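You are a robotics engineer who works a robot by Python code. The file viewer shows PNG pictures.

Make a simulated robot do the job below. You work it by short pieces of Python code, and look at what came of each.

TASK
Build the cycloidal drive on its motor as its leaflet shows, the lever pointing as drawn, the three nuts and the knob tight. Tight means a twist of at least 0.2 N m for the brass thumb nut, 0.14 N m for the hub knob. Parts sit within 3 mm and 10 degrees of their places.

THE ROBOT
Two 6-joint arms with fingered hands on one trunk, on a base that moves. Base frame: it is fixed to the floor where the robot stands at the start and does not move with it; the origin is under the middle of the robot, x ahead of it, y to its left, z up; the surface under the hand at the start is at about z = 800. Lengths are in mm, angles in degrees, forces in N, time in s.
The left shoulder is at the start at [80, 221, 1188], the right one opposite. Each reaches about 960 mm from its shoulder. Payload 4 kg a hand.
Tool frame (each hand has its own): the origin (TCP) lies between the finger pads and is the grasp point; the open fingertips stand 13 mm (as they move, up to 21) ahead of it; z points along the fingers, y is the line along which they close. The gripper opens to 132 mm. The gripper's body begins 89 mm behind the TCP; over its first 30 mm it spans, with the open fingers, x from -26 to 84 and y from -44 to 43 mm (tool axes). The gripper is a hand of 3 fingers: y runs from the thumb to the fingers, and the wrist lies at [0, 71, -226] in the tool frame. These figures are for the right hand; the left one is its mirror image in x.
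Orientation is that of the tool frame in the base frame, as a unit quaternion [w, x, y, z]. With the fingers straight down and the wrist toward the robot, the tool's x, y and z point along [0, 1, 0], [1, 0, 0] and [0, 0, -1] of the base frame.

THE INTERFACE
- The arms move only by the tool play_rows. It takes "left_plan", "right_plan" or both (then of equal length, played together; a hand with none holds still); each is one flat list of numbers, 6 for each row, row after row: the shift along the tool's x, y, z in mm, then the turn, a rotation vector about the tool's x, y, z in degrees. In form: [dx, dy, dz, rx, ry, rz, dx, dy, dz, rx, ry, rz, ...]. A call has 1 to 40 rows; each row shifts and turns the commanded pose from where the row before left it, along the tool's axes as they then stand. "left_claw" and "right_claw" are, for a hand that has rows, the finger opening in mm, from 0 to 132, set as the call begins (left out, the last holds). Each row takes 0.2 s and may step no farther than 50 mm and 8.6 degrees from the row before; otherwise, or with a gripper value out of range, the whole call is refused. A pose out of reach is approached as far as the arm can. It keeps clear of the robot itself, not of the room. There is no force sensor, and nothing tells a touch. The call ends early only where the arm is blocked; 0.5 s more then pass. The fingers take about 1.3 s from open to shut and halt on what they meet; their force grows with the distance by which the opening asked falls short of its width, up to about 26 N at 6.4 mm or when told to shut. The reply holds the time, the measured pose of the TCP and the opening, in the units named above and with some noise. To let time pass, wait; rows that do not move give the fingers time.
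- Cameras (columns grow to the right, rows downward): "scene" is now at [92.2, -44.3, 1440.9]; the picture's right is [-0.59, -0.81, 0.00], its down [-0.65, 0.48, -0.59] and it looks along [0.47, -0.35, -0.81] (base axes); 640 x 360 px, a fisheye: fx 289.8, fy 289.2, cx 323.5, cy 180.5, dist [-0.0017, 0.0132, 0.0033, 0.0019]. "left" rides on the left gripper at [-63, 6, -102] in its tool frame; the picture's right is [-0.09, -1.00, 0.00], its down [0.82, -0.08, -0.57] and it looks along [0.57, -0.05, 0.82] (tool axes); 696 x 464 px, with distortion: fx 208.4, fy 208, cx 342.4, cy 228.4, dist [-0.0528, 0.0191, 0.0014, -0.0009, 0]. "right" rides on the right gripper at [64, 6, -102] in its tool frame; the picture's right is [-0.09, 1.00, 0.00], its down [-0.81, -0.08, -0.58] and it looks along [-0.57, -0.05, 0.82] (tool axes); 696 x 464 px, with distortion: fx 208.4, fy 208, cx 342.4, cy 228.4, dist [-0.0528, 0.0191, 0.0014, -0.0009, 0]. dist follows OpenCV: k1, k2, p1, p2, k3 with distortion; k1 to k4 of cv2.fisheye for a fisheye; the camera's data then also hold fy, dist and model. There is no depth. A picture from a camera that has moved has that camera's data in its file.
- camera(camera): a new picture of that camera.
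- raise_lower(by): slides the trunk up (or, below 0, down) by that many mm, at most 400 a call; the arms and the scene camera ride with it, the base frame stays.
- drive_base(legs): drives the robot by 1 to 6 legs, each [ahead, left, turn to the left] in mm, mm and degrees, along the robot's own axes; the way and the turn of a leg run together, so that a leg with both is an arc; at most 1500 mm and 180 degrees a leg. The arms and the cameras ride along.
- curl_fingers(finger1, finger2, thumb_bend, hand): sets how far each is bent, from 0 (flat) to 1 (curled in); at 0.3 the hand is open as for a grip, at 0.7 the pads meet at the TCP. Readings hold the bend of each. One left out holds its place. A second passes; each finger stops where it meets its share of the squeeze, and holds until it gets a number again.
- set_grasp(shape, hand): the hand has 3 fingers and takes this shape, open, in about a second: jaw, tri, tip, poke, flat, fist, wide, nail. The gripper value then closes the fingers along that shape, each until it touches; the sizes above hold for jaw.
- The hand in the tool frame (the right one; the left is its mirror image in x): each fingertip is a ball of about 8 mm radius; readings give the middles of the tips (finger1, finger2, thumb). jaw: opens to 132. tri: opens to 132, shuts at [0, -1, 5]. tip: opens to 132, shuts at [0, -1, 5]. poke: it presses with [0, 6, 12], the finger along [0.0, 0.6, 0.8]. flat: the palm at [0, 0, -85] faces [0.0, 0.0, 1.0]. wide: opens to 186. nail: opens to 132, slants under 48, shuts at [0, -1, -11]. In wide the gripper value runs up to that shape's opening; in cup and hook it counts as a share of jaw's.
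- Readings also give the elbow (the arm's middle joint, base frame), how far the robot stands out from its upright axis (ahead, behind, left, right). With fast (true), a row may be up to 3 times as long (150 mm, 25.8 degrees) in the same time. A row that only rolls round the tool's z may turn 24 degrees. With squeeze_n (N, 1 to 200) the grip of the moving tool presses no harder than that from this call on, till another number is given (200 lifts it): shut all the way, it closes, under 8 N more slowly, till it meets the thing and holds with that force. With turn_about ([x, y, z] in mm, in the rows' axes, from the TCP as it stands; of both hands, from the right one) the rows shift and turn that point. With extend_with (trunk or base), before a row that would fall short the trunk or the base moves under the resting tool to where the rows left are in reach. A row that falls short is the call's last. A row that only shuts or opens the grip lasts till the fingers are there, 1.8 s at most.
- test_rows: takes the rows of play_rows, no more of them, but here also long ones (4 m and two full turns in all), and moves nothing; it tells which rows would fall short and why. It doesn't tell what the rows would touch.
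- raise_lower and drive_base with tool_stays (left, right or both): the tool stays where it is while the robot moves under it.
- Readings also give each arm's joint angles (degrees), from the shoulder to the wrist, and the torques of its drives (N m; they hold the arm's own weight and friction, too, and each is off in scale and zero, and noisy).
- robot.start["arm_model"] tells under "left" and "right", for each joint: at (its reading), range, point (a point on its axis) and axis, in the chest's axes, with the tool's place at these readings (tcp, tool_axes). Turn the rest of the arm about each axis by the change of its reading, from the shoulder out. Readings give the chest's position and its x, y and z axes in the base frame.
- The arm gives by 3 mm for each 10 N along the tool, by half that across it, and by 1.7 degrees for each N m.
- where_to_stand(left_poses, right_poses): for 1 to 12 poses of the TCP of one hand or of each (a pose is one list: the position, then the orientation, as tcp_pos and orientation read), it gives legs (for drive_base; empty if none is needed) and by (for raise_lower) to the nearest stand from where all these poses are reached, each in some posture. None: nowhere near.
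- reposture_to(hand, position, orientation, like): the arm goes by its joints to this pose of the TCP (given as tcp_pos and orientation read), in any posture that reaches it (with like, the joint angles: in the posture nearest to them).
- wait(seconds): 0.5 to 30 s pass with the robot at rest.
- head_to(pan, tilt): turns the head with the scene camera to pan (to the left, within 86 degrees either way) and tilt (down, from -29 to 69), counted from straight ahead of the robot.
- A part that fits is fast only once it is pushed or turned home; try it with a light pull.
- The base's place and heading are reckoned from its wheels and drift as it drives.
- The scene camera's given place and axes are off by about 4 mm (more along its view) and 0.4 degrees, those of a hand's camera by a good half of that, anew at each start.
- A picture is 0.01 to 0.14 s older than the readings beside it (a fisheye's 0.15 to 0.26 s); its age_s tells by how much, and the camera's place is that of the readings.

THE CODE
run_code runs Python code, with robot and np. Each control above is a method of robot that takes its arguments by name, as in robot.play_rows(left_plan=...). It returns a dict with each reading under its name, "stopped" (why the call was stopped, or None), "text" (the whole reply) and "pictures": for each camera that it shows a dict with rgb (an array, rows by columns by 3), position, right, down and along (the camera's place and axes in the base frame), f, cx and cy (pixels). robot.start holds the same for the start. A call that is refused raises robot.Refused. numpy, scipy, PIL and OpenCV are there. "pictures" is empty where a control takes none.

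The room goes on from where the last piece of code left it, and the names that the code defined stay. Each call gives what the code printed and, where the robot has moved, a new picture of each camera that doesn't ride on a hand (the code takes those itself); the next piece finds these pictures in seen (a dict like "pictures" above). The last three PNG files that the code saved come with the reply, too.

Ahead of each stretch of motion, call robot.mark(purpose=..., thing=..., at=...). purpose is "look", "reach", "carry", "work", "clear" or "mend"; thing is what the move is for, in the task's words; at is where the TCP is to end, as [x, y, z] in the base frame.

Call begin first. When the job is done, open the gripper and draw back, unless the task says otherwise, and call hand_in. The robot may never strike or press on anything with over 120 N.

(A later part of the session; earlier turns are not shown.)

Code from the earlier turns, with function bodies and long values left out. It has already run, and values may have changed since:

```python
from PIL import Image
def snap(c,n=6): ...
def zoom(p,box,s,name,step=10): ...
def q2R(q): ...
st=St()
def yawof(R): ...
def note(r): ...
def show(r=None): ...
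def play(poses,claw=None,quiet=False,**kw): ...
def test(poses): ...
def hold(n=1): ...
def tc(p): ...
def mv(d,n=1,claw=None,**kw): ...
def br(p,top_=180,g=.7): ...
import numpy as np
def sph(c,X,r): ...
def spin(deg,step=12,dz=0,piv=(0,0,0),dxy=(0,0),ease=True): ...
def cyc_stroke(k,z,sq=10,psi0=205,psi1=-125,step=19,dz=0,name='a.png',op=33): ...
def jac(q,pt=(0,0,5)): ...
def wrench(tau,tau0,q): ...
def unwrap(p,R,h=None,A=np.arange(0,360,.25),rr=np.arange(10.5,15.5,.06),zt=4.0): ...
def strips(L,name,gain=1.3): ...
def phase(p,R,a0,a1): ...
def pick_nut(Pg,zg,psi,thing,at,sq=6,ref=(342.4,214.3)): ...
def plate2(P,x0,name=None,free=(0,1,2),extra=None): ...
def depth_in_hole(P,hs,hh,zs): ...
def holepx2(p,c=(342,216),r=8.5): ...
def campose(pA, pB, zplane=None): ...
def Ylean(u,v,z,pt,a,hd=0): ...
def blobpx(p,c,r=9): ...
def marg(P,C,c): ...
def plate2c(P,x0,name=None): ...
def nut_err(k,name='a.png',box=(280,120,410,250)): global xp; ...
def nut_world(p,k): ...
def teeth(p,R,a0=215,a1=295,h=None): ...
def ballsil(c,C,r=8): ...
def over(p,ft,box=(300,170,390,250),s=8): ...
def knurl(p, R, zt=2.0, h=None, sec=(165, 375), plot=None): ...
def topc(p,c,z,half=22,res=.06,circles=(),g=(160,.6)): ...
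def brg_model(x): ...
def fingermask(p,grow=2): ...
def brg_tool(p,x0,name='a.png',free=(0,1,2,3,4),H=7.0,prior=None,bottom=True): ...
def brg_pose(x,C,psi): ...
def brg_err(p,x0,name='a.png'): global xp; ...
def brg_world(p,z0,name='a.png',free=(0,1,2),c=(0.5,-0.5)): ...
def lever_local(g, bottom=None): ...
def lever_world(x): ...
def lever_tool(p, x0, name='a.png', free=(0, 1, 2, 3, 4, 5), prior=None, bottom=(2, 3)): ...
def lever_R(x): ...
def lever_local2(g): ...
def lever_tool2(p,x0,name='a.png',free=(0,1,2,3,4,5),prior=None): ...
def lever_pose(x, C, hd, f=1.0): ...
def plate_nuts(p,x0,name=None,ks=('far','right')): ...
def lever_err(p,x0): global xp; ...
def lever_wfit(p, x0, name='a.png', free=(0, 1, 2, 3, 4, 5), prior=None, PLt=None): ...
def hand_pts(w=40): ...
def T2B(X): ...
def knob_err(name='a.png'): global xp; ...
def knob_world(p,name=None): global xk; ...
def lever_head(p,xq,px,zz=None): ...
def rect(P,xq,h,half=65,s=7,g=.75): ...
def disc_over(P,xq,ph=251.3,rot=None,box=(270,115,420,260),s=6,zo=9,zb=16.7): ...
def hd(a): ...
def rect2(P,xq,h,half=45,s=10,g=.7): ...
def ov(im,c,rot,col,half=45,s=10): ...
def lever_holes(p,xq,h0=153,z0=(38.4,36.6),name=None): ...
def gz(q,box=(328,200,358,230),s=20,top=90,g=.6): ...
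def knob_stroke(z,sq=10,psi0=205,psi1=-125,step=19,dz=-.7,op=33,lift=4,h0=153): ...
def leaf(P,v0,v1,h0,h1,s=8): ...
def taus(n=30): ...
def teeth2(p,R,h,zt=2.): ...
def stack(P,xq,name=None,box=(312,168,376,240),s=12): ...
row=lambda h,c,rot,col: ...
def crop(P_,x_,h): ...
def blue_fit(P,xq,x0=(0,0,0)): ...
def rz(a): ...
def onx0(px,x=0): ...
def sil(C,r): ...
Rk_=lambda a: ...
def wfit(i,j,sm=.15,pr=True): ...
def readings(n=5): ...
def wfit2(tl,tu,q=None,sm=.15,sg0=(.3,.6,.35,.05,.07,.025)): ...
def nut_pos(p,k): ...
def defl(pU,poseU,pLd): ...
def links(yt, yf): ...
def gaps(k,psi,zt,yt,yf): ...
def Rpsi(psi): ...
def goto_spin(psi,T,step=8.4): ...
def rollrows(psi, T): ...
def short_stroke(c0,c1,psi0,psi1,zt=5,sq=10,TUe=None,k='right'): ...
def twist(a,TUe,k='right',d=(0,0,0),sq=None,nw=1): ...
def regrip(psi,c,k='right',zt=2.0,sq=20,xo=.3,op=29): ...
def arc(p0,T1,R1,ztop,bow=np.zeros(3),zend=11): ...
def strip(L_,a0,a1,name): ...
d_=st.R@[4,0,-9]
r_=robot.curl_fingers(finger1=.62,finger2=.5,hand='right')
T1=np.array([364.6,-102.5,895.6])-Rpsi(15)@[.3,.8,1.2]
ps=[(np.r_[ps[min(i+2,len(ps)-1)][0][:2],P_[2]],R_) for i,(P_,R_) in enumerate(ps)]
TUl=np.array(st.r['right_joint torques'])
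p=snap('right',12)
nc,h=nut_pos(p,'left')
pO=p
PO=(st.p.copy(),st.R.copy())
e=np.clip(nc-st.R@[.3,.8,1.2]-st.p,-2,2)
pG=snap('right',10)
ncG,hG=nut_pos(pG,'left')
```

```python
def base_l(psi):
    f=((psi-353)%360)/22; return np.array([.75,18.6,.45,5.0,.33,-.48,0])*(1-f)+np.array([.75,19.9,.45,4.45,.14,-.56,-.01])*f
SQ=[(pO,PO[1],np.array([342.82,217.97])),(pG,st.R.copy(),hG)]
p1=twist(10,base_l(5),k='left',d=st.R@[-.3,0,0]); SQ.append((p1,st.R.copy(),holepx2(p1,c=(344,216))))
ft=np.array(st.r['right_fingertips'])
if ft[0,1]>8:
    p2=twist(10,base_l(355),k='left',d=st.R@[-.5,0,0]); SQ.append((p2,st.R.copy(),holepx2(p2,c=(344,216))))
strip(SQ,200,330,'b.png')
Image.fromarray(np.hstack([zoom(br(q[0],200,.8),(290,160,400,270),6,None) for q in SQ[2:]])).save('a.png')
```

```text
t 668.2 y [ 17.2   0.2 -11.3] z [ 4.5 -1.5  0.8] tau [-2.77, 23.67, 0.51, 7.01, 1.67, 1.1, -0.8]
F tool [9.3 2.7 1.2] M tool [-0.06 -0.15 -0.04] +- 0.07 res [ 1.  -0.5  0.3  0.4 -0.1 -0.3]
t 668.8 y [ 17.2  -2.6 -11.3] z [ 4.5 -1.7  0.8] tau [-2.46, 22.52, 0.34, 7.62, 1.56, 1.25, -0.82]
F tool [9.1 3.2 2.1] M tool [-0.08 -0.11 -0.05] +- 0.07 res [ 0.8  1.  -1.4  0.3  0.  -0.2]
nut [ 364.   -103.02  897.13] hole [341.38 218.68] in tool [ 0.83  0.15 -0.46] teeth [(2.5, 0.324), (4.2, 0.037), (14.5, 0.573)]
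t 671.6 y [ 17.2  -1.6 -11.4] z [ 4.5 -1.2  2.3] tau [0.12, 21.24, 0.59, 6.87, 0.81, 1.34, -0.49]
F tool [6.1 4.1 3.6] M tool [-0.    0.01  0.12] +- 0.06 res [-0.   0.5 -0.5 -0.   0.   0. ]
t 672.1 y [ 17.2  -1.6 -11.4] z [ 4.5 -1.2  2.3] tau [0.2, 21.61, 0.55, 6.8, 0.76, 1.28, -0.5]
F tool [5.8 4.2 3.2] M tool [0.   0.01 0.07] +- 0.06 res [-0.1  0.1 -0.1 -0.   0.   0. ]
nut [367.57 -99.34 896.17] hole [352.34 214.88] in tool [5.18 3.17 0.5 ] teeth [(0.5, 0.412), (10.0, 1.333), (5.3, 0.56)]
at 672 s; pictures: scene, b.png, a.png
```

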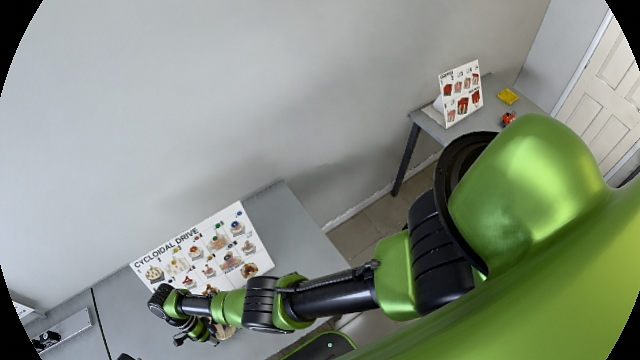

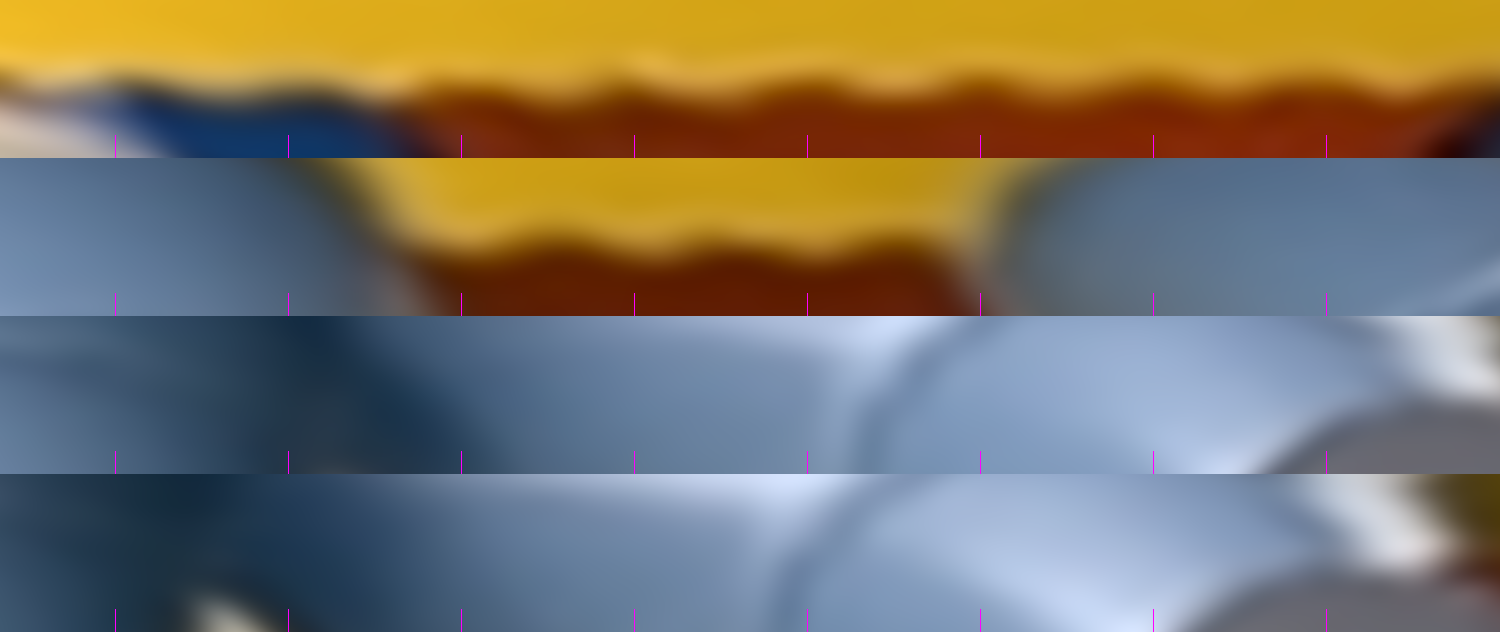

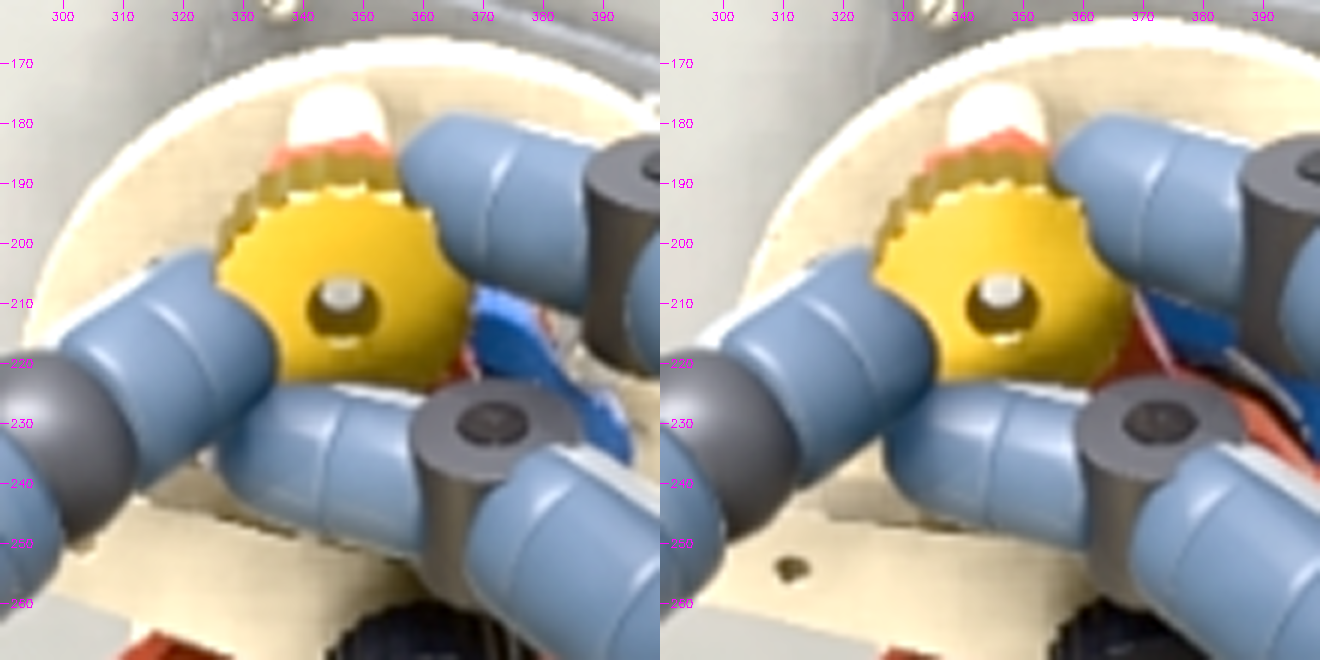

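```python
robot.mark(purpose='mend',thing='brass thumb nut',at=[float(v) for v in st.p+st.R@[-2,0,0]])
pW=st.last; RW=st.R.copy()
r_=robot.curl_fingers(finger1=.58,thumb_bend=.6,hand='right'); note(r_); print(st.r['right_fingertips'],st.r['right_bend']); wfit2(st.r['right_joint torques'],base_l(355)); pX=snap('right',8); nut_pos(pX,'left')
mv(st.R@[-3,0,0],1,quiet=True); play(hold(1),claw=31); print(st.r['right_fingertips']); wfit2(st.r['right_joint torques'],base_l(355))
p=snap('right',16); nc,h=nut_pos(p,'left')
Image.fromarray(np.hstack([zoom(br(q,200,.8),(280,160,400,280),6,None) for q in (pX,p)])).save('a.png')
```

```text
[[12.4, 28.2, 4.8], [-12.5, -3.0, -1.5], [-0.5, -23.3, 1.5]] [0.58, 0.76, 0.58]
F tool [5.9 0.3 1.3] M tool [-0.02 -0.05 -0.02] +- 0.06 res [ 0.3 -0.4  0.4  0.1 -0.  -0.1]
nut [366.09 -97.92 901.17] hole [349.17 216.17] in tool [ 6.46  1.57 -4.5 ] teeth [(6.6, 0.754), (11.8, 0.896), (7.8, 0.949)]
t 675.9 stop None tcp [ 363.6 -110.2  896.8] d [-0.1 -3.   0.1] drot [-0.32  0.18  0.06] yaw 355.1 w 33.4 q [-51.4, 34.6, 0.0, 36.6, 24.4, -103.1, 37.7] tau [0.82, 18.17, 0.33, 5.05, 0.36, -0.52, 0.01] chest [-37.9, -190.8, 1557.3]
[[11.3, 23.5, 5.2], [-12.7, 28.8, 6.0], [0.5, -24.6, 4.7]]
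F tool [-0.1 -0.2  0.1] M tool [0.01 0.04 0.03] +- 0.05 res [-0.2  0.6 -0.6 -0.1  0.   0. ]
nut [ 365.11 -102.58  895.78] hole [342.51 210.85] in tool [4.73 1.   0.89] teeth [(3.5, 0.183), (3.4, 0.183), (3.5, 0.176)]
at 676 s; pictures: scene, a.png
```

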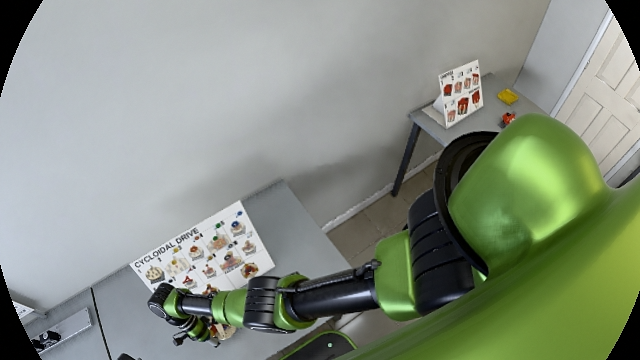

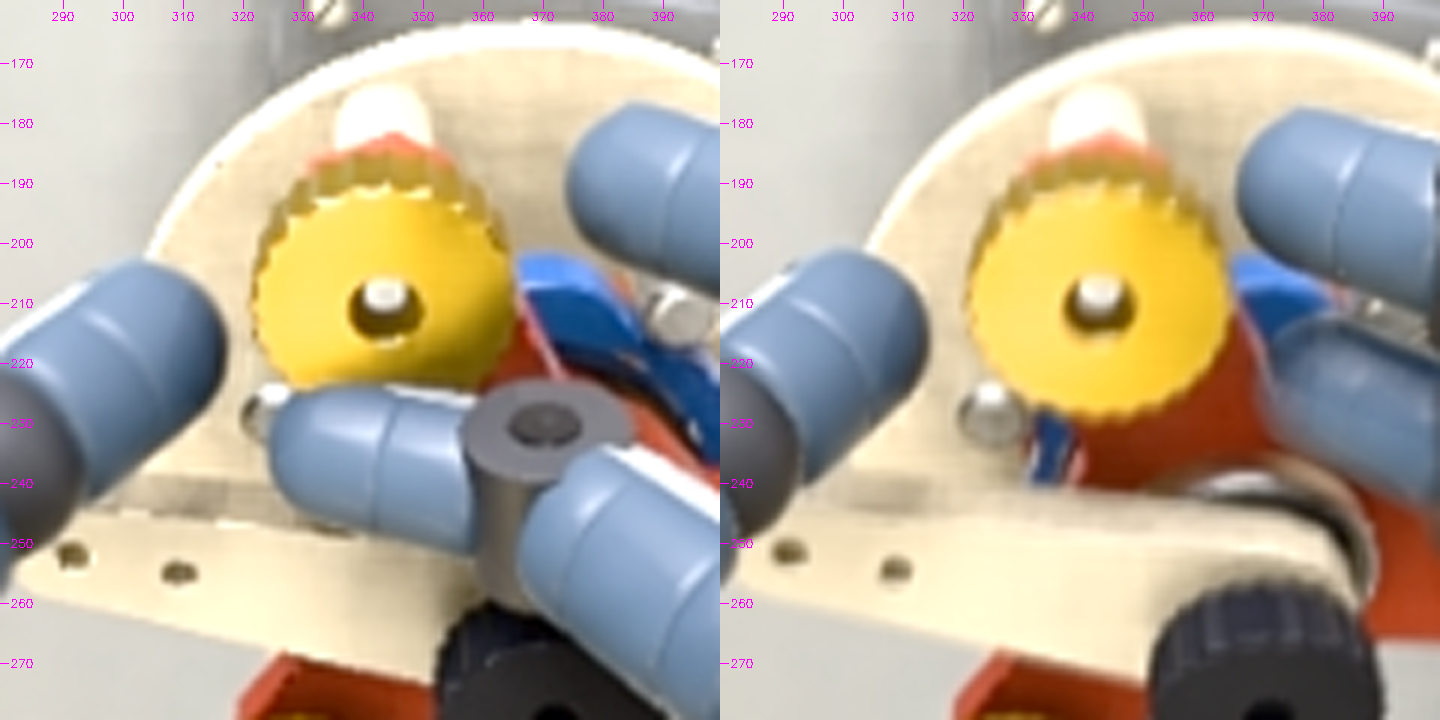

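```python
for i in list(range(124,130))+list(range(147,152))+list(range(178,189))+list(range(241,len(st.log))):
    l_=st.log[i]; f_=np.array(l_['right_fingertips']); print(i,l_['t'],'yaw',round(yawof(q2R(l_['right_orientation']))),'w',l_['right_width'],'span',round((f_[0,1]+f_[1,1])/2-f_[2,1],1),'y',f_[:,1].tolist(),'x',f_[:,0].tolist(),'b',l_['right_bend'])
```

```text
526.9 yaw 237 w 18.3 span 30.9 y [12.0, 18.0, -15.9] x [12.2, -11.7, -0.4] b [0.68, 0.64, 0.64]
245 528.4 yaw 256 w 17.1 span 33.3 y [14.4, 18.0, -17.1] x [11.4, -11.7, 0.4] b [0.67, 0.64, 0.65]
246 529.3 yaw 262 w 17.3 span 33.3 y [14.4, 18.0, -17.1] x [11.4, -11.7, 0.4] b [0.67, 0.64, 0.65]
247 530.8 yaw 262 w 33.5 span 52.2 y [25.2, 26.4, -26.4] x [11.6, -12.8, 0.1] b [0.6, 0.59, 0.6]
248 533.0 yaw 262 w 16.9 span 35.0 y [15.5, 17.8, -18.4] x [11.2, -11.9, 0.0] b [0.65, 0.64, 0.64]
249 534.1 yaw 268 w 16.7 span 35.0 y [15.5, 17.8, -18.4] x [11.2, -11.9, 0.0] b [0.65, 0.64, 0.65]
250 535.4 yaw 268 w 32.5 span 51.4 y [25.7, 24.9, -26.1] x [12.4, -11.6, 0.0] b [0.59, 0.6, 0.6]
251 538.9 yaw 326 w 32.6 span 51.4 y [25.7, 24.9, -26.1] x [12.4, -11.6, 0.0] b [0.59, 0.6, 0.6]
252 540.3 yaw 311 w 29.2 span 47.7 y [24.3, 22.7, -24.2] x [12.0, -11.9, 0.2] b [0.6, 0.61, 0.61]
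253 541.8 yaw 311 w 14.1 span 24.6 y [10.5, 15.0, -11.9] x [11.6, -12.0, -0.3] b [0.69, 0.67, 0.66]
254 549.0 yaw 298 w 13.3 span 24.4 y [10.0, 15.0, -11.9] x [12.1, -12.0, -0.3] b [0.69, 0.66, 0.67]
255 552.5 yaw 291 w 13.2 span 24.8 y [10.0, 15.0, -12.3] x [12.1, -12.0, -0.4] b [0.69, 0.66, 0.67]
256 554.7 yaw 291 w 28.2 span 44.8 y [21.8, 21.7, -23.0] x [12.1, -12.0, 0.4] b [0.61, 0.62, 0.62]
257 556.3 yaw 291 w 27.6 span 44.8 y [21.8, 21.7, -23.0] x [12.1, -12.0, 0.4] b [0.62, 0.62, 0.62]
258 556.8 yaw 291 w 27.6 span 44.8 y [21.8, 21.7, -23.0] x [12.1, -12.0, 0.4] b [0.62, 0.62, 0.62]
259 557.3 yaw 291 w 27.6 span 44.8 y [21.8, 21.7, -23.0] x [12.1, -12.0, 0.4] b [0.62, 0.62, 0.62]
260 557.8 yaw 291 w 27.6 span 44.8 y [21.8, 21.7, -23.0] x [12.1, -12.0, 0.4] b [0.62, 0.62, 0.62]
261 558.3 yaw 291 w 27.6 span 44.8 y [21.8, 21.7, -23.0] x [12.1, -12.0, 0.4] b [0.62, 0.62, 0.62]
262 559.8 yaw 322 w 31.0 span 48.2 y [24.0, 23.4, -24.5] x [12.2, -11.8, -0.4] b [0.6, 0.61, 0.61]
263 561.0 yaw 322 w 13.4 span 26.6 y [11.8, 12.7, -14.3] x [12.4, -12.1, -0.4] b [0.68, 0.67, 0.66]
264 564.9 yaw 302 w 14.0 span 25.2 y [10.8, 12.7, -13.4] x [12.7, -12.1, -0.2] b [0.69, 0.67, 0.66]
265 567.2 yaw 291 w 13.8 span 24.9 y [10.3, 12.7, -13.4] x [12.4, -12.1, -0.2] b [0.69, 0.67, 0.66]
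266 568.8 yaw 343 w 30.3 span 46.8 y [21.2, 23.9, -24.2] x [11.6, -11.5, -0.2] b [0.62, 0.61, 0.6]
267 571.2 yaw 291 w 17.5 span 31.1 y [12.7, 18.3, -15.6] x [12.2, -11.4, 0.0] b [0.68, 0.63, 0.65]
268 574.0 yaw 291 w 17.3 span 31.1 y [12.7, 18.3, -15.6] x [12.2, -11.4, 0.0] b [0.68, 0.63, 0.65]
269 574.5 yaw 291 w 17.3 span 31.1 y [12.7, 18.3, -15.6] x [12.2, -11.4, 0.0] b [0.68, 0.63, 0.65]
270 575.0 yaw 291 w 17.3 span 31.1 y [12.7, 18.3, -15.6] x [12.2, -11.4, 0.0] b [0.68, 0.63, 0.65]
271 578.2 yaw 324 w 30.3 span 46.6 y [22.6, 22.9, -23.9] x [11.2, -11.8, -0.1] b [0.61, 0.61, 0.6]
272 580.0 yaw 324 w 13.2 span 26.6 y [12.3, 10.6, -15.1] x [12.2, -11.9, -0.2] b [0.68, 0.69, 0.65]
273 584.0 yaw 304 w 10.7 span 23.1 y [4.7, 13.7, -13.9] x [12.3, -12.8, -0.3] b [0.72, 0.67, 0.66]
274 584.5 yaw 304 w 10.7 span 23.1 y [4.7, 13.7, -13.9] x [12.3, -12.8, -0.3] b [0.72, 0.67, 0.66]
275 587.1 yaw 291 w 11.0 span 23.1 y [4.7, 13.7, -13.9] x [12.3, -12.8, -0.3] b [0.72, 0.67, 0.66]
276 587.6 yaw 291 w 11.0 span 23.1 y [4.7, 13.7, -13.9] x [12.3, -12.8, -0.3] b [0.72, 0.67, 0.66]
277 591.2 yaw 327 w 29.4 span 46.8 y [23.1, 22.4, -24.0] x [11.9, -11.8, 0.0] b [0.61, 0.61, 0.61]
278 592.7 yaw 327 w 17.9 span 36.0 y [18.2, 16.5, -18.7] x [12.5, -12.3, -0.8] b [0.64, 0.64, 0.64]
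279 595.6 yaw 307 w 16.4 span 25.2 y [13.3, 13.2, -12.0] x [11.7, -12.0, 0.3] b [0.68, 0.67, 0.66]
280 596.1 yaw 307 w 16.4 span 25.2 y [13.3, 13.2, -12.0] x [11.7, -12.0, 0.3] b [0.68, 0.67, 0.66]
281 598.7 yaw 291 w 15.5 span 24.2 y [10.2, 14.1, -12.0] x [11.8, -11.0, 0.3] b [0.7, 0.67, 0.66]
282 599.2 yaw 291 w 15.3 span 24.2 y [10.2, 14.1, -12.0] x [11.8, -11.0, 0.3] b [0.7, 0.67, 0.66]
283 602.5 yaw 282 w 14.6 span 22.8 y [10.2, 14.1, -10.6] x [11.8, -11.0, -0.5] b [0.7, 0.67, 0.66]
284 603.1 yaw 282 w 14.6 span 22.8 y [10.2, 14.1, -10.6] x [11.8, -11.0, -0.5] b [0.7, 0.67, 0.66]
285 605.6 yaw 273 w 14.6 span 24.3 y [10.2, 13.0, -12.7] x [11.8, -12.0, -0.4] b [0.7, 0.68, 0.66]
286 606.1 yaw 273 w 14.8 span 24.3 y [10.2, 13.0, -12.7] x [11.8, -12.0, -0.4] b [0.7, 0.68, 0.66]
287 609.6 yaw 287 w 13.3 span 26.3 y [14.2, 12.0, -13.2] x [12.5, -11.4, -0.1] b [0.66, 0.68, 0.67]
288 610.9 yaw 333 w 29.7 span 46.1 y [22.0, 22.2, -24.0] x [11.7, -11.7, -0.9] b [0.62, 0.61, 0.61]
289 612.8 yaw 333 w 15.3 span 20.8 y [19.3, 3.6, -9.4] x [11.8, -12.3, 0.2] b [0.64, 0.73, 0.67]
290 616.2 yaw 310 w 11.1 span 18.0 y [16.9, -2.0, -10.5] x [11.7, -11.6, 0.2] b [0.65, 0.76, 0.68]
291 618.7 yaw 291 w 11.1 span 16.3 y [18.5, -3.9, -9.0] x [11.9, -11.8, 0.2] b [0.64, 0.77, 0.68]
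292 619.2 yaw 291 w 11.0 span 16.3 y [18.5, -3.9, -9.0] x [11.9, -11.8, 0.2] b [0.64, 0.77, 0.68]
293 623.9 yaw 291 w 27.8 span 44.7 y [22.4, 21.0, -23.0] x [11.9, -11.1, -0.5] b [0.62, 0.61, 0.61]
294 624.4 yaw 291 w 27.8 span 44.7 y [22.4, 21.0, -23.0] x [11.9, -11.1, -0.5] b [0.61, 0.61, 0.61]
295 624.9 yaw 291 w 27.8 span 44.7 y [22.4, 21.0, -23.0] x [11.9, -11.1, -0.5] b [0.61, 0.61, 0.61]
296 628.1 yaw 287 w 31.0 span 47.6 y [22.6, 23.5, -24.5] x [12.4, -12.1, -0.6] b [0.61, 0.61, 0.6]
297 629.1 yaw 281 w 31.0 span 47.6 y [22.6, 23.5, -24.5] x [12.4, -12.1, -0.6] b [0.61, 0.61, 0.6]
298 630.5 yaw 281 w 18.1 span 32.4 y [15.9, 16.8, -16.0] x [11.8, -11.6, 0.2] b [0.66, 0.65, 0.64]
299 634.6 yaw 262 w 18.0 span 31.1 y [14.6, 15.6, -16.0] x [12.0, -11.6, 0.2] b [0.66, 0.65, 0.64]
300 635.1 yaw 261 w 18.0 span 31.1 y [14.6, 15.6, -16.0] x [12.0, -11.6, 0.2] b [0.66, 0.65, 0.64]
301 638.6 yaw 252 w 16.2 span 24.8 y [13.2, 10.0, -13.2] x [12.1, -12.2, 1.4] b [0.68, 0.69, 0.65]
302 639.1 yaw 252 w 16.1 span 24.8 y [13.2, 9.9, -13.2] x [12.1, -12.0, 1.4] b [0.68, 0.69, 0.65]
303 641.5 yaw 252 w 32.7 span 47.0 y [22.8, 23.9, -23.7] x [12.1, -12.4, 0.3] b [0.61, 0.61, 0.6]
304 642.0 yaw 252 w 32.4 span 48.2 y [22.8, 23.9, -24.8] x [12.1, -12.4, 0.4] b [0.61, 0.61, 0.6]
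305 642.6 yaw 252 w 32.4 span 48.2 y [22.8, 23.9, -24.8] x [12.1, -12.4, 0.4] b [0.61, 0.61, 0.6]
306 646.3 yaw 13 w 29.3 span 47.6 y [24.2, 23.4, -23.8] x [11.4, -12.9, 0.4] b [0.6, 0.61, 0.61]
307 647.0 yaw 13 w 29.3 span 47.6 y [24.2, 23.4, -23.8] x [11.4, -12.9, 0.4] b [0.6, 0.61, 0.61]
308 648.0 yaw 13 w 17.7 span 34.8 y [16.3, 17.8, -17.7] x [11.6, -12.1, -0.3] b [0.65, 0.64, 0.64]
309 652.1 yaw 353 w 15.3 span 23.3 y [7.0, 15.4, -12.1] x [12.0, -11.8, 0.3] b [0.71, 0.66, 0.66]
310 652.6 yaw 353 w 13.7 span 17.8 y [-1.1, 17.2, -9.8] x [11.4, -11.6, 0.2] b [0.76, 0.65, 0.66]
311 654.5 yaw 354 w 29.5 span 40.8 y [6.1, 26.6, -24.4] x [12.4, -11.9, 0.0] b [0.72, 0.59, 0.61]
312 655.0 yaw 354 w 30.2 span 42.4 y [9.1, 26.9, -24.4] x [11.8, -11.7, 0.0] b [0.71, 0.58, 0.61]
313 655.5 yaw 354 w 30.2 span 42.4 y [9.1, 26.9, -24.4] x [11.8, -11.7, 0.0] b [0.71, 0.59, 0.61]
314 657.3 yaw 354 w 29.4 span 42.9 y [10.1, 26.9, -24.4] x [11.9, -11.7, 0.0] b [0.7, 0.58, 0.61]
315 661.2 yaw 353 w 31.9 span 55.9 y [21.3, 41.7, -24.4] x [11.8, -11.8, 0.0] b [0.62, 0.5, 0.61]
316 662.9 yaw 15 w 30.2 span 45.8 y [22.3, 22.8, -23.2] x [11.9, -11.9, -0.1] b [0.61, 0.61, 0.61]
317 664.2 yaw 15 w 17.9 span 25.4 y [14.6, 11.3, -12.5] x [11.8, -12.1, -0.8] b [0.67, 0.69, 0.65]
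318 668.2 yaw 5 w 13.7 span 20.0 y [17.2, 0.2, -11.3] x [12.0, -12.1, -0.3] b [0.64, 0.75, 0.66]
319 668.8 yaw 5 w 13.1 span 18.6 y [17.2, -2.6, -11.3] x [12.0, -12.6, -0.3] b [0.65, 0.76, 0.67]
320 671.6 yaw 355 w 11.8 span 19.2 y [17.2, -1.6, -11.4] x [12.0, -12.3, -1.3] b [0.65, 0.75, 0.67]
321 672.1 yaw 355 w 11.9 span 19.2 y [17.2, -1.6, -11.4] x [12.0, -12.3, -1.3] b [0.65, 0.75, 0.67]
322 673.2 yaw 355 w 37.6 span 35.9 y [28.2, -3.0, -23.3] x [12.4, -12.5, -0.5] b [0.58, 0.76, 0.58]
323 675.0 yaw 355 w 36.9 span 33.4 y [28.2, -3.0, -20.8] x [12.4, -12.5, 0.3] b [0.58, 0.76, 0.6]
324 675.9 yaw 355 w 33.4 span 50.8 y [23.5, 28.8, -24.6] x [11.3, -12.7, 0.5] b [0.61, 0.57, 0.61]
at 676 s; pictures: none, as the robot has not moved
```

```python
def regrip2(psi,c,k,zt=2.2,sq=14,cl=14,xo=.2,op=29):
    T1=c-Rpsi(psi)@[xo,.8,zt]; da=(psi-yawof(st.R)+180)%360-180
    play(goto_spin(psi,T1) if abs(da)<30 else rollrows(psi,T1),claw=op,quiet=True); tu=np.array(st.r['right_joint torques'])
    p=snap('right',10); nc,h=nut_pos(p,k); e=np.clip(nc-st.R@[xo,.8,zt]-st.p,-2,2); st.sq=[(p,st.R.copy(),h)]
    play([(st.p+e,st.R.copy())]*2,claw=cl,squeeze_n=sq,quiet=True); note(robot.wait(seconds=.5)); print('t',st.r['t'],'shift',e.round(1),st.r['right_width'],st.r['right_fingertips']); wfit2(st.r['right_joint torques'],tu); p=snap('right',10); nc,h=nut_pos(p,k); st.sq.append((p,st.R.copy(),h)); return p
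def okgrip():
    f_=np.array(st.r['right_fingertips']); return min(f_[0,1],f_[1,1])>11.5 and f_[2,1]<-13.5
robot.mark(purpose='work',thing='brass thumb nut',at=[364,-103,898])
pG=regrip2(14,np.array([364.6,-102.6,895.6]),'left')
ims=[pG]
if okgrip(): ims.append(twist(11,base_l(3),k='left',d=st.R@[-1.,0,0]))
Image.fromarray(np.hstack([zoom(br(q,200,.8),(290,160,400,270),6,None) for q in ims])).save('a.png')
```

```text
nut [ 364.87 -102.78  894.92] hole [343.12 216.12] in tool [-0.04  1.02  2.88] teeth [(2.7, 0.242), (3.6, 0.242), (2.3, 0.242)]
t 679.5 shift [ 0.3 -0.2 -0.7] 19.5 [[12.6, 16.0, 3.9], [-12.3, 16.4, 5.6], [0.2, -16.2, 2.9]]
F tool [-0.9  2.2 -1.2] M tool [0.05 0.14 0.08] +- 0.05 res [-0.8 -0.   0.2 -0.2  0.   0.1]
nut [ 365.09 -102.62  897.07] hole [343.24 217.87] in tool [0.31 1.05 0.05] teeth [(2.7, 0.264), (3.0, 0.256), (2.5, 0.273)]
t 682.3 y [ 13.8  10.6 -13.2] z [4.5 3.3 1.5] tau [0.9, 21.65, 0.46, 6.02, 0.25, 0.38, -0.16]
F tool [2.  3.2 0.4] M tool [-0.01 -0.02  0.02] +- 0.05 res [ 0.1 -0.3  0.3  0.  -0.  -0. ]
t 682.8 y [ 13.8  11.  -13.5] z [4.5 4.1 3.4] tau [1.16, 20.06, 0.49, 5.8, 0.23, 0.21, -0.11]
F tool [1.2 2.5 1.1] M tool [0.01 0.05 0.05] +- 0.05 res [-0.3  0.7 -0.7 -0.1  0.1  0. ]
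nut [ 365.44 -103.02  892.59] hole [343.68 214.32] in tool [0.91 1.13 4.53] teeth [(14.6, 0.165), (1.2, 0.287), (14.2, 0.202)]
at 683 s; pictures: scene, a.png
```

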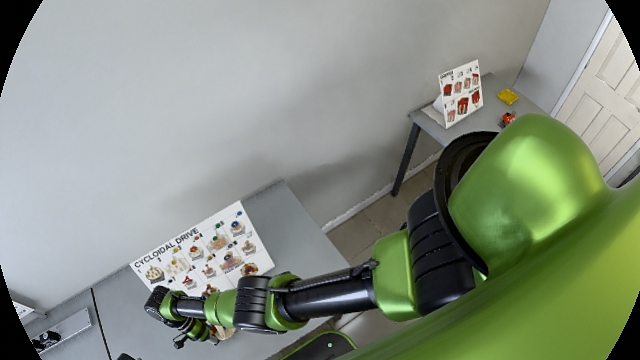

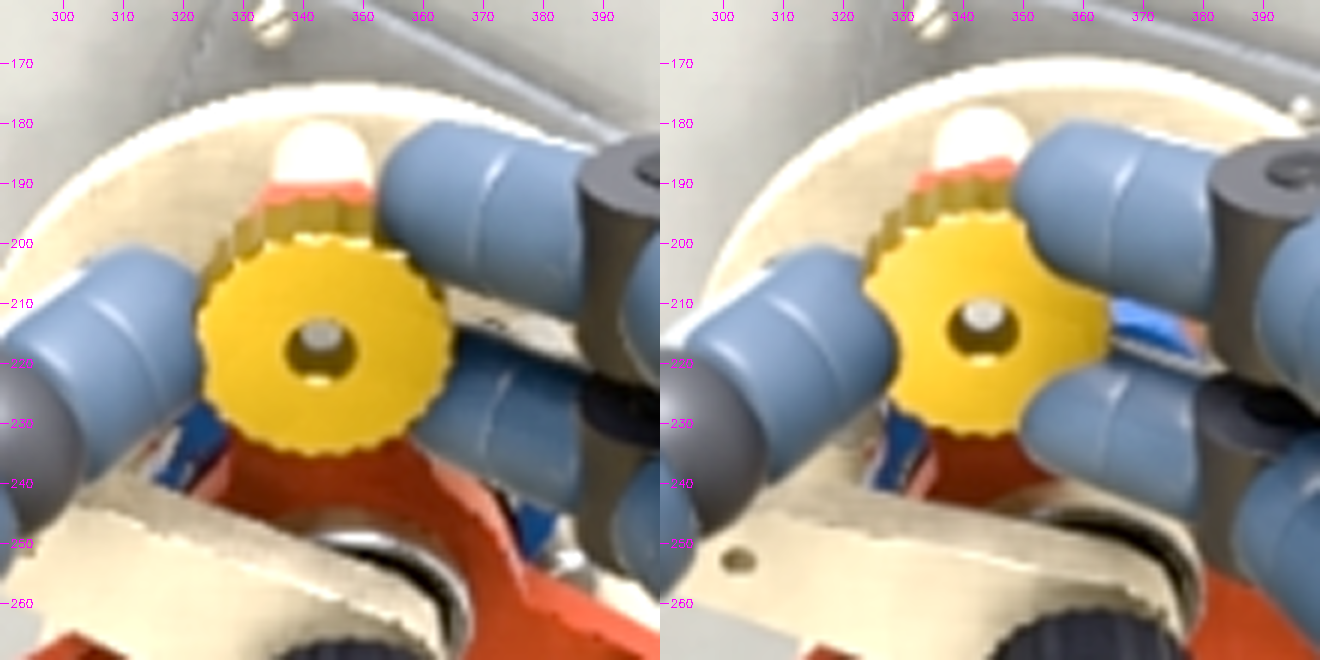

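```python
def base_l(psi):
    f=((psi-355+180)%360-180)/20; return np.array([.8,18.3,.43,5.05,.35,-.5,0])*(1-f)+np.array([.75,19.9,.45,4.45,.14,-.56,-.01])*f
def track(p,k): h=holepx2(p,c=(343.5,216)); st.sq.append((p,st.R.copy(),h))
track(st.last,'left'); ims=[]
for a_,psi in ((10,353),(11,342)):
    if np.array(st.r['right_fingertips'])[:2,1].min()<6: break
    ims.append(twist(a_,base_l(psi),k='left',d=st.R@[.2,0,0])); track(st.last,'left')
strip(st.sq,190,320,'b.png')
Image.fromarray(np.hstack([zoom(br(q,200,.8),(290,160,400,270),6,None) for q in ims])).save('a.png')
```

```text
t 686.5 y [ 14.9  12.2 -15.3] z [5.3 4.  3.3] tau [0.22, 17.4, 0.47, 4.88, 0.19, 0.86, -0.11]
F tool [3.4 2.4 7. ] M tool [-0.12 -0.18  0.12] +- 0.05 res [ 1.2 -0.2 -0.2  0.3 -0.1 -0.2]
t 687.0 y [ 15.9  13.3 -16.8] z [4.5 4.7 3.9] tau [0.68, 17.3, 0.51, 4.53, 0.06, 0.83, -0.18]
F tool [2.8 2.8 7.5] M tool [-0.06 -0.1   0.02] +- 0.05 res [ 0.6 -0.5  0.4  0.2 -0.1 -0.1]
nut [ 365.46 -101.37  894.7 ] hole [342.36 212.59] in tool [2.39 0.82 2.43] teeth [(12.3, 0.246), (12.2, 0.161), (12.7, 0.24)]
t 689.7 y [ 12.7  11.9 -15.1] z [4.8 5.  2.5] tau [1.93, 17.91, 0.48, 5.48, 0.24, 0.2, -0.1]
F tool [1.  2.6 2.2] M tool [0.1  0.08 0.06] +- 0.05 res [-0.7 -0.3  0.7 -0.2  0.1  0.1]
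t 690.2 y [ 15.1  11.9 -15.6] z [4.8 5.  4.7] tau [1.61, 16.93, 0.53, 4.5, -0.23, 0.72, -0.11]
F tool [2.1 3.5 6.9] M tool [-0.04 -0.09  0.03] +- 0.06 res [ 0.5 -1.2  1.1  0.2 -0.1 -0.1]
nut [ 365.64 -101.26  896.33] hole [343.12 213.35] in tool [2.32 0.53 0.79] teeth [(2.0, 0.121), (2.3, 0.113), (0.3, 0.184)]
at 690 s; pictures: scene, b.png, a.png
```

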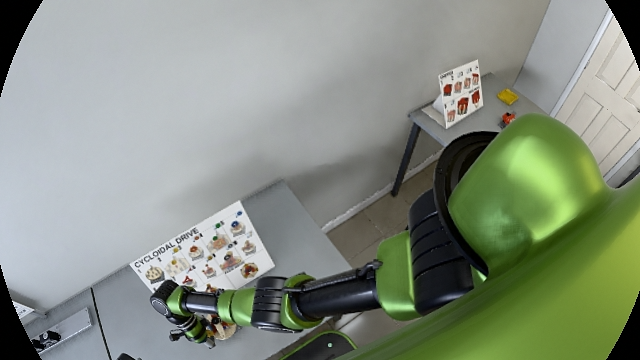

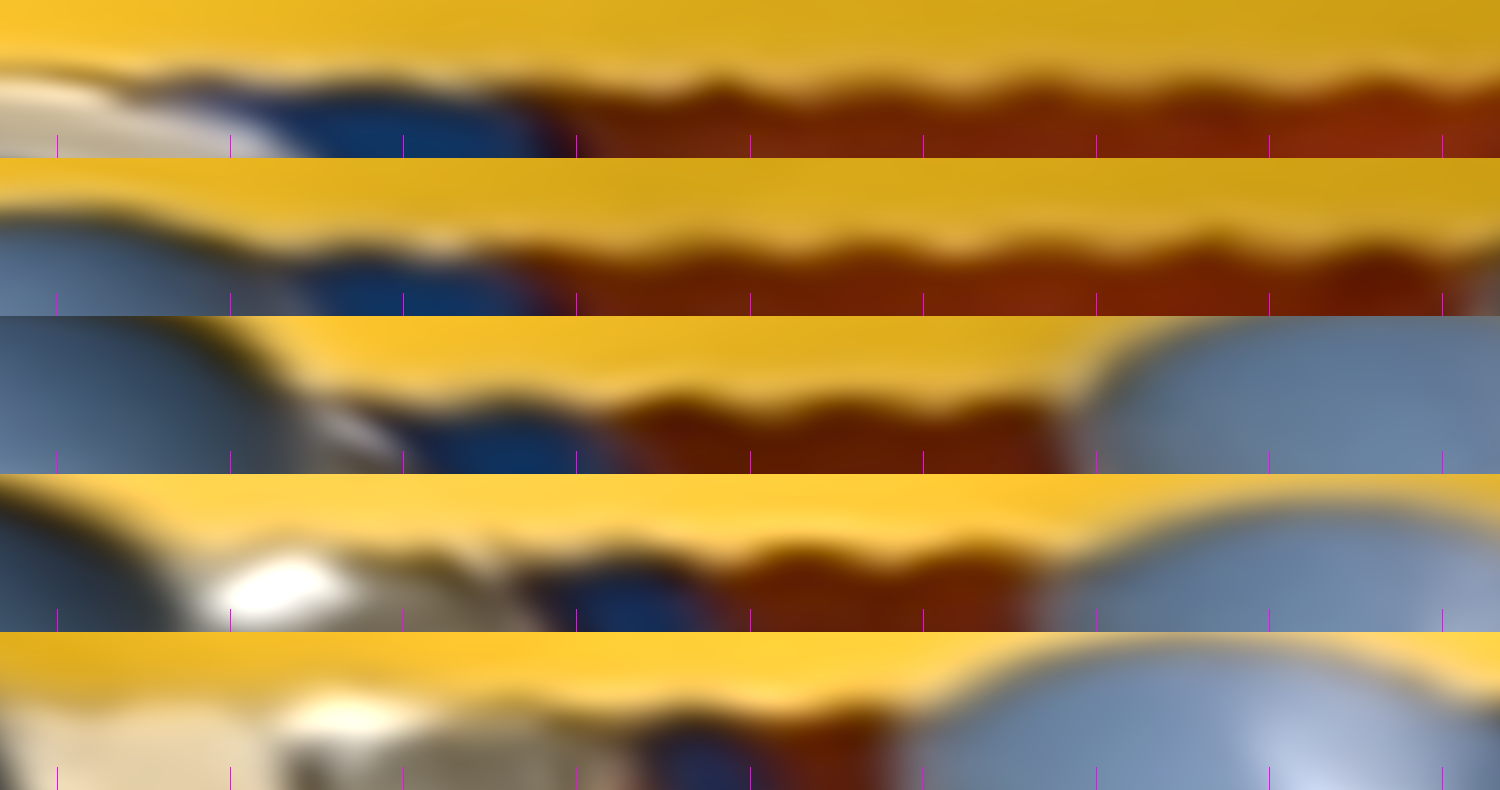

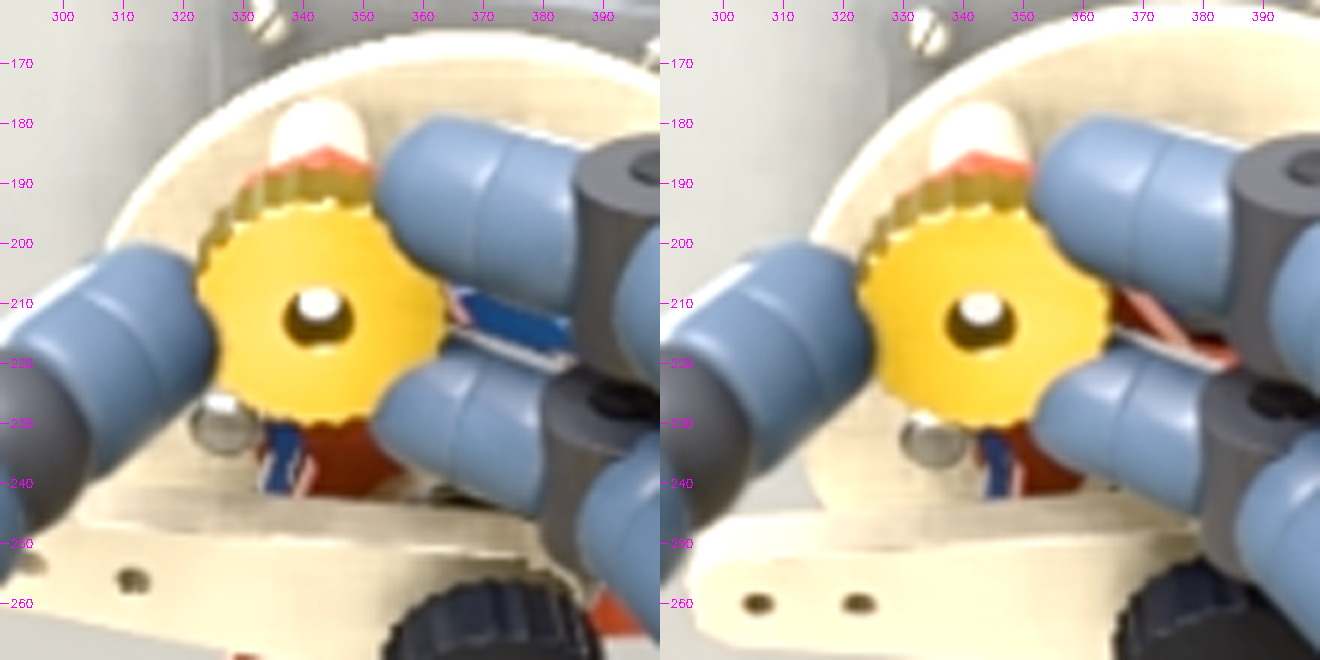

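```python
pG=regrip2(17,np.array([364.8,-102.7,895.6]),'left',zt=4.3,sq=10,cl=0); ims=[pG]
for a_,psi in ((11,6),(11,355)):
    if not okgrip(): break
    ims.append(twist(a_,base_l(psi),k='left',d=st.R@[-.5,0,0])); track(st.last,'left')
strip(st.sq,190,320,'b.png')
Image.fromarray(np.hstack([zoom(br(q,200,.8),(290,160,400,270),5,None) for q in ims])).save('a.png')
```

```text
nut [ 364.93 -103.28  895.94] hole [343.57 215.22] in tool [-0.39  0.75  3.96] teeth [(2.2, 0.254), (2.6, 0.247), (2.3, 0.327)]
t 695.7 shift [ 0.1 -0.6  0.3] 18.3 [[12.0, 16.6, 4.9], [-11.7, 17.5, 4.6], [-0.4, -16.8, 4.0]]
F tool [-0.5  0.8 -1.4] M tool [ 0.02  0.01 -0.01] +- 0.05 res [-0.1 -1.   1.2 -0.  -0.1  0. ]
nut [ 365.21 -103.97  895.27] hole [343.85 215.18] in tool [-0.54  0.86  4.97] teeth [(2.5, 0.213), (3.0, 0.216), (2.2, 0.301)]
t 698.5 y [ 16.6  17.5 -16.8] z [4.9 4.6 4. ] tau [2.6, 20.38, 0.49, 4.84, -0.15, -0.33, 0.31]
F tool [-2.   1.9 -0.7] M tool [0.06 0.1  0.26] +- 0.05 res [-0.7 -0.6  0.9 -0.2 -0.   0.1]
t 699.0 y [ 16.6  17.5 -16.8] z [4.9 4.6 4. ] tau [2.26, 20.15, 0.53, 5.26, -0.32, -0.29, 0.26]
F tool [-1.8  2.2 -0.6] M tool [-0.   -0.    0.12] +- 0.05 res [ 0.  0. -0.  0. -0. -0.]
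nut [ 365.42 -104.09  894.03] hole [343.92 214.26] in tool [-0.17  1.07  6.22] teeth [(1.8, 0.287), (2.2, 0.325), (1.4, 0.312)]
t 702.0 y [ 15.   17.5 -17.5] z [5.1 4.6 4.5] tau [3.56, 17.4, 0.32, 4.81, -0.77, -1.02, 0.64]
F tool [-5.6  1.5 -1.8] M tool [0.   0.03 0.17] +- 0.06 res [-0.1  0.5 -0.5 -0.   0.   0. ]
t 702.5 y [ 15.   17.5 -17.5] z [5.1 4.6 4.5] tau [3.57, 17.31, 0.48, 4.53, -0.82, -1.1, 0.62]
F tool [-5.8  1.4 -1.7] M tool [0.01 0.03 0.12] +- 0.06 res [-0.2  0.1 -0.1 -0.1  0.   0. ]
nut [ 365.23 -104.46  896.73] hole [343.12 215.16] in tool [-0.01  0.85  3.52] teeth [(3.1, 0.228), (3.8, 0.256), (2.6, 0.266)]
at 703 s; pictures: scene, b.png, a.png
```

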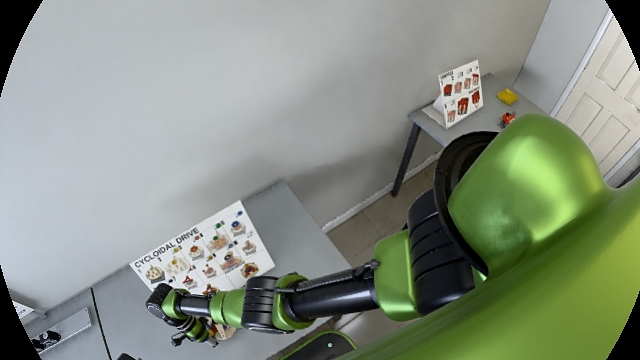

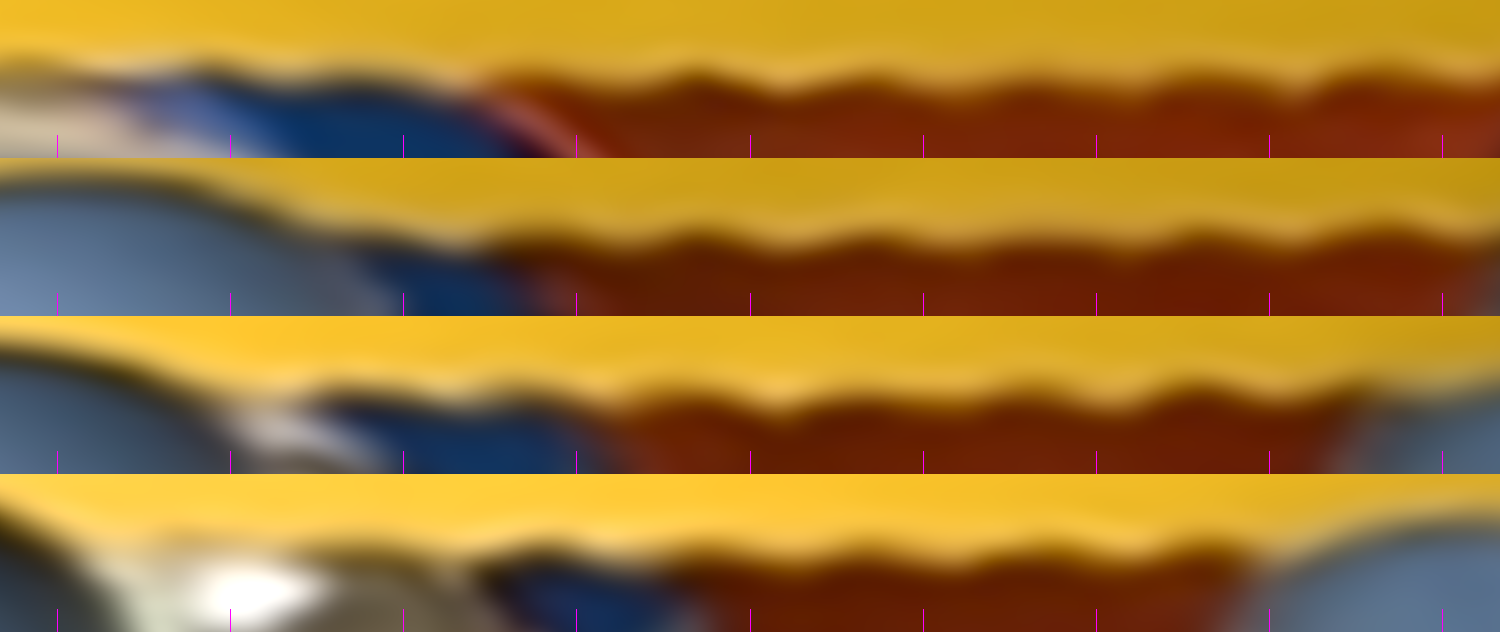

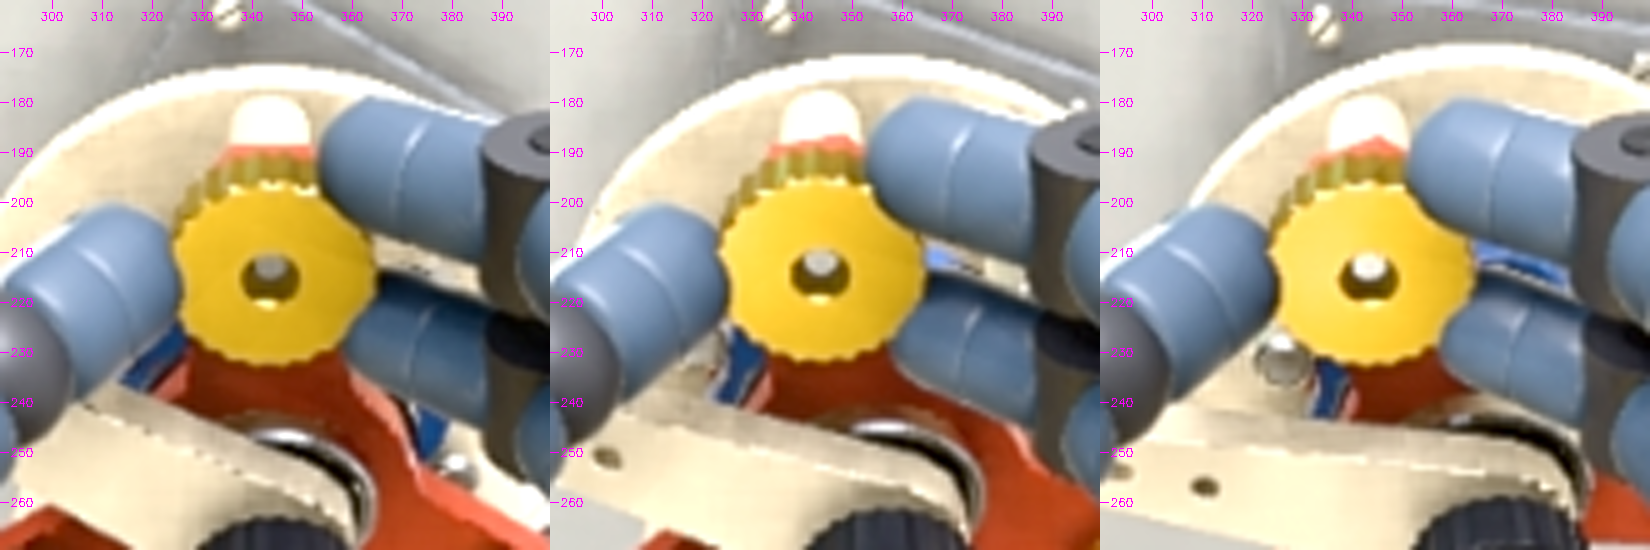

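```python
ims=[]
for a_,psi,sq in ((5,350,15),(5,345,20)):
    if not okgrip(): break
    play(spin(-a_,2.5,dxy=(st.R@[-.3,0,0])[:2],piv=(0,.8,0)),claw=12.5,squeeze_n=sq,quiet=True)
    for i in range(2):
        if i: note(robot.wait(seconds=.5))
        ft=np.array(st.r['right_fingertips']); print('t',st.r['t'],st.r['right_width'],'y',ft[:,1],'z',ft[:,2],'tau',st.r['right_joint torques']); wfit2(st.r['right_joint torques'],base_l(psi))
    p=snap('right',10); nut_pos(p,'left'); track(p,'left'); ims.append(p); pLd=p; tl=np.array(st.r['right_joint torques'])
strip(st.sq[-4:],190,320,'b.png')
Image.fromarray(np.hstack([zoom(br(q,200,.8),(290,160,400,270),6,None) for q in ims])).save('a.png')
```

```text
t 705.7 18.7 y [ 15.   16.5 -16.7] z [5.1 3.8 3.4] tau [4.57, 16.78, 0.31, 4.53, -0.94, -1.29, 0.84]
F tool [-7.5  2.1 -2.7] M tool [0.06 0.08 0.25] +- 0.07 res [-0.7  0.1  0.1 -0.3  0.   0.2]
t 706.3 18.7 y [ 15.   16.5 -16.7] z [5.1 3.8 3.4] tau [4.42, 17.0, 0.52, 4.35, -1.05, -1.29, 0.83]
F tool [-7.5  2.2 -2.5] M tool [0.04 0.03 0.19] +- 0.07 res [-0.3 -0.4  0.5 -0.1  0.   0.1]
nut [ 364.97 -104.97  897.  ] hole [343.26 215.58] in tool [-0.26  0.65  3.24] teeth [(3.1, 0.27), (3.4, 0.394), (2.3, 0.268)]
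t 709.2 18.5 y [ 15.   16.  -16.7] z [5.1 3.8 3.4] tau [4.65, 17.31, 0.46, 4.79, -0.93, -1.18, 0.73]
F tool [-7.   3.3 -3. ] M tool [0.08 0.07 0.16] +- 0.07 res [-0.7 -0.5  0.8 -0.3  0.   0.2]
t 709.7 18.5 y [ 15.   16.  -16.7] z [5.1 3.8 3.4] tau [4.14, 16.99, 0.43, 4.85, -0.93, -1.14, 0.76]
F tool [-6.6  2.8 -2.6] M tool [ 0.01 -0.    0.17] +- 0.07 res [-0.  -0.3  0.3 -0.   0.   0. ]
nut [ 364.92 -105.22  895.97] hole [343.14 215.  ] in tool [-0.23  0.66  4.27] teeth [(2.0, 0.193), (1.9, 0.216), (1.5, 0.258)]
at 710 s; pictures: scene, b.png, a.png
```

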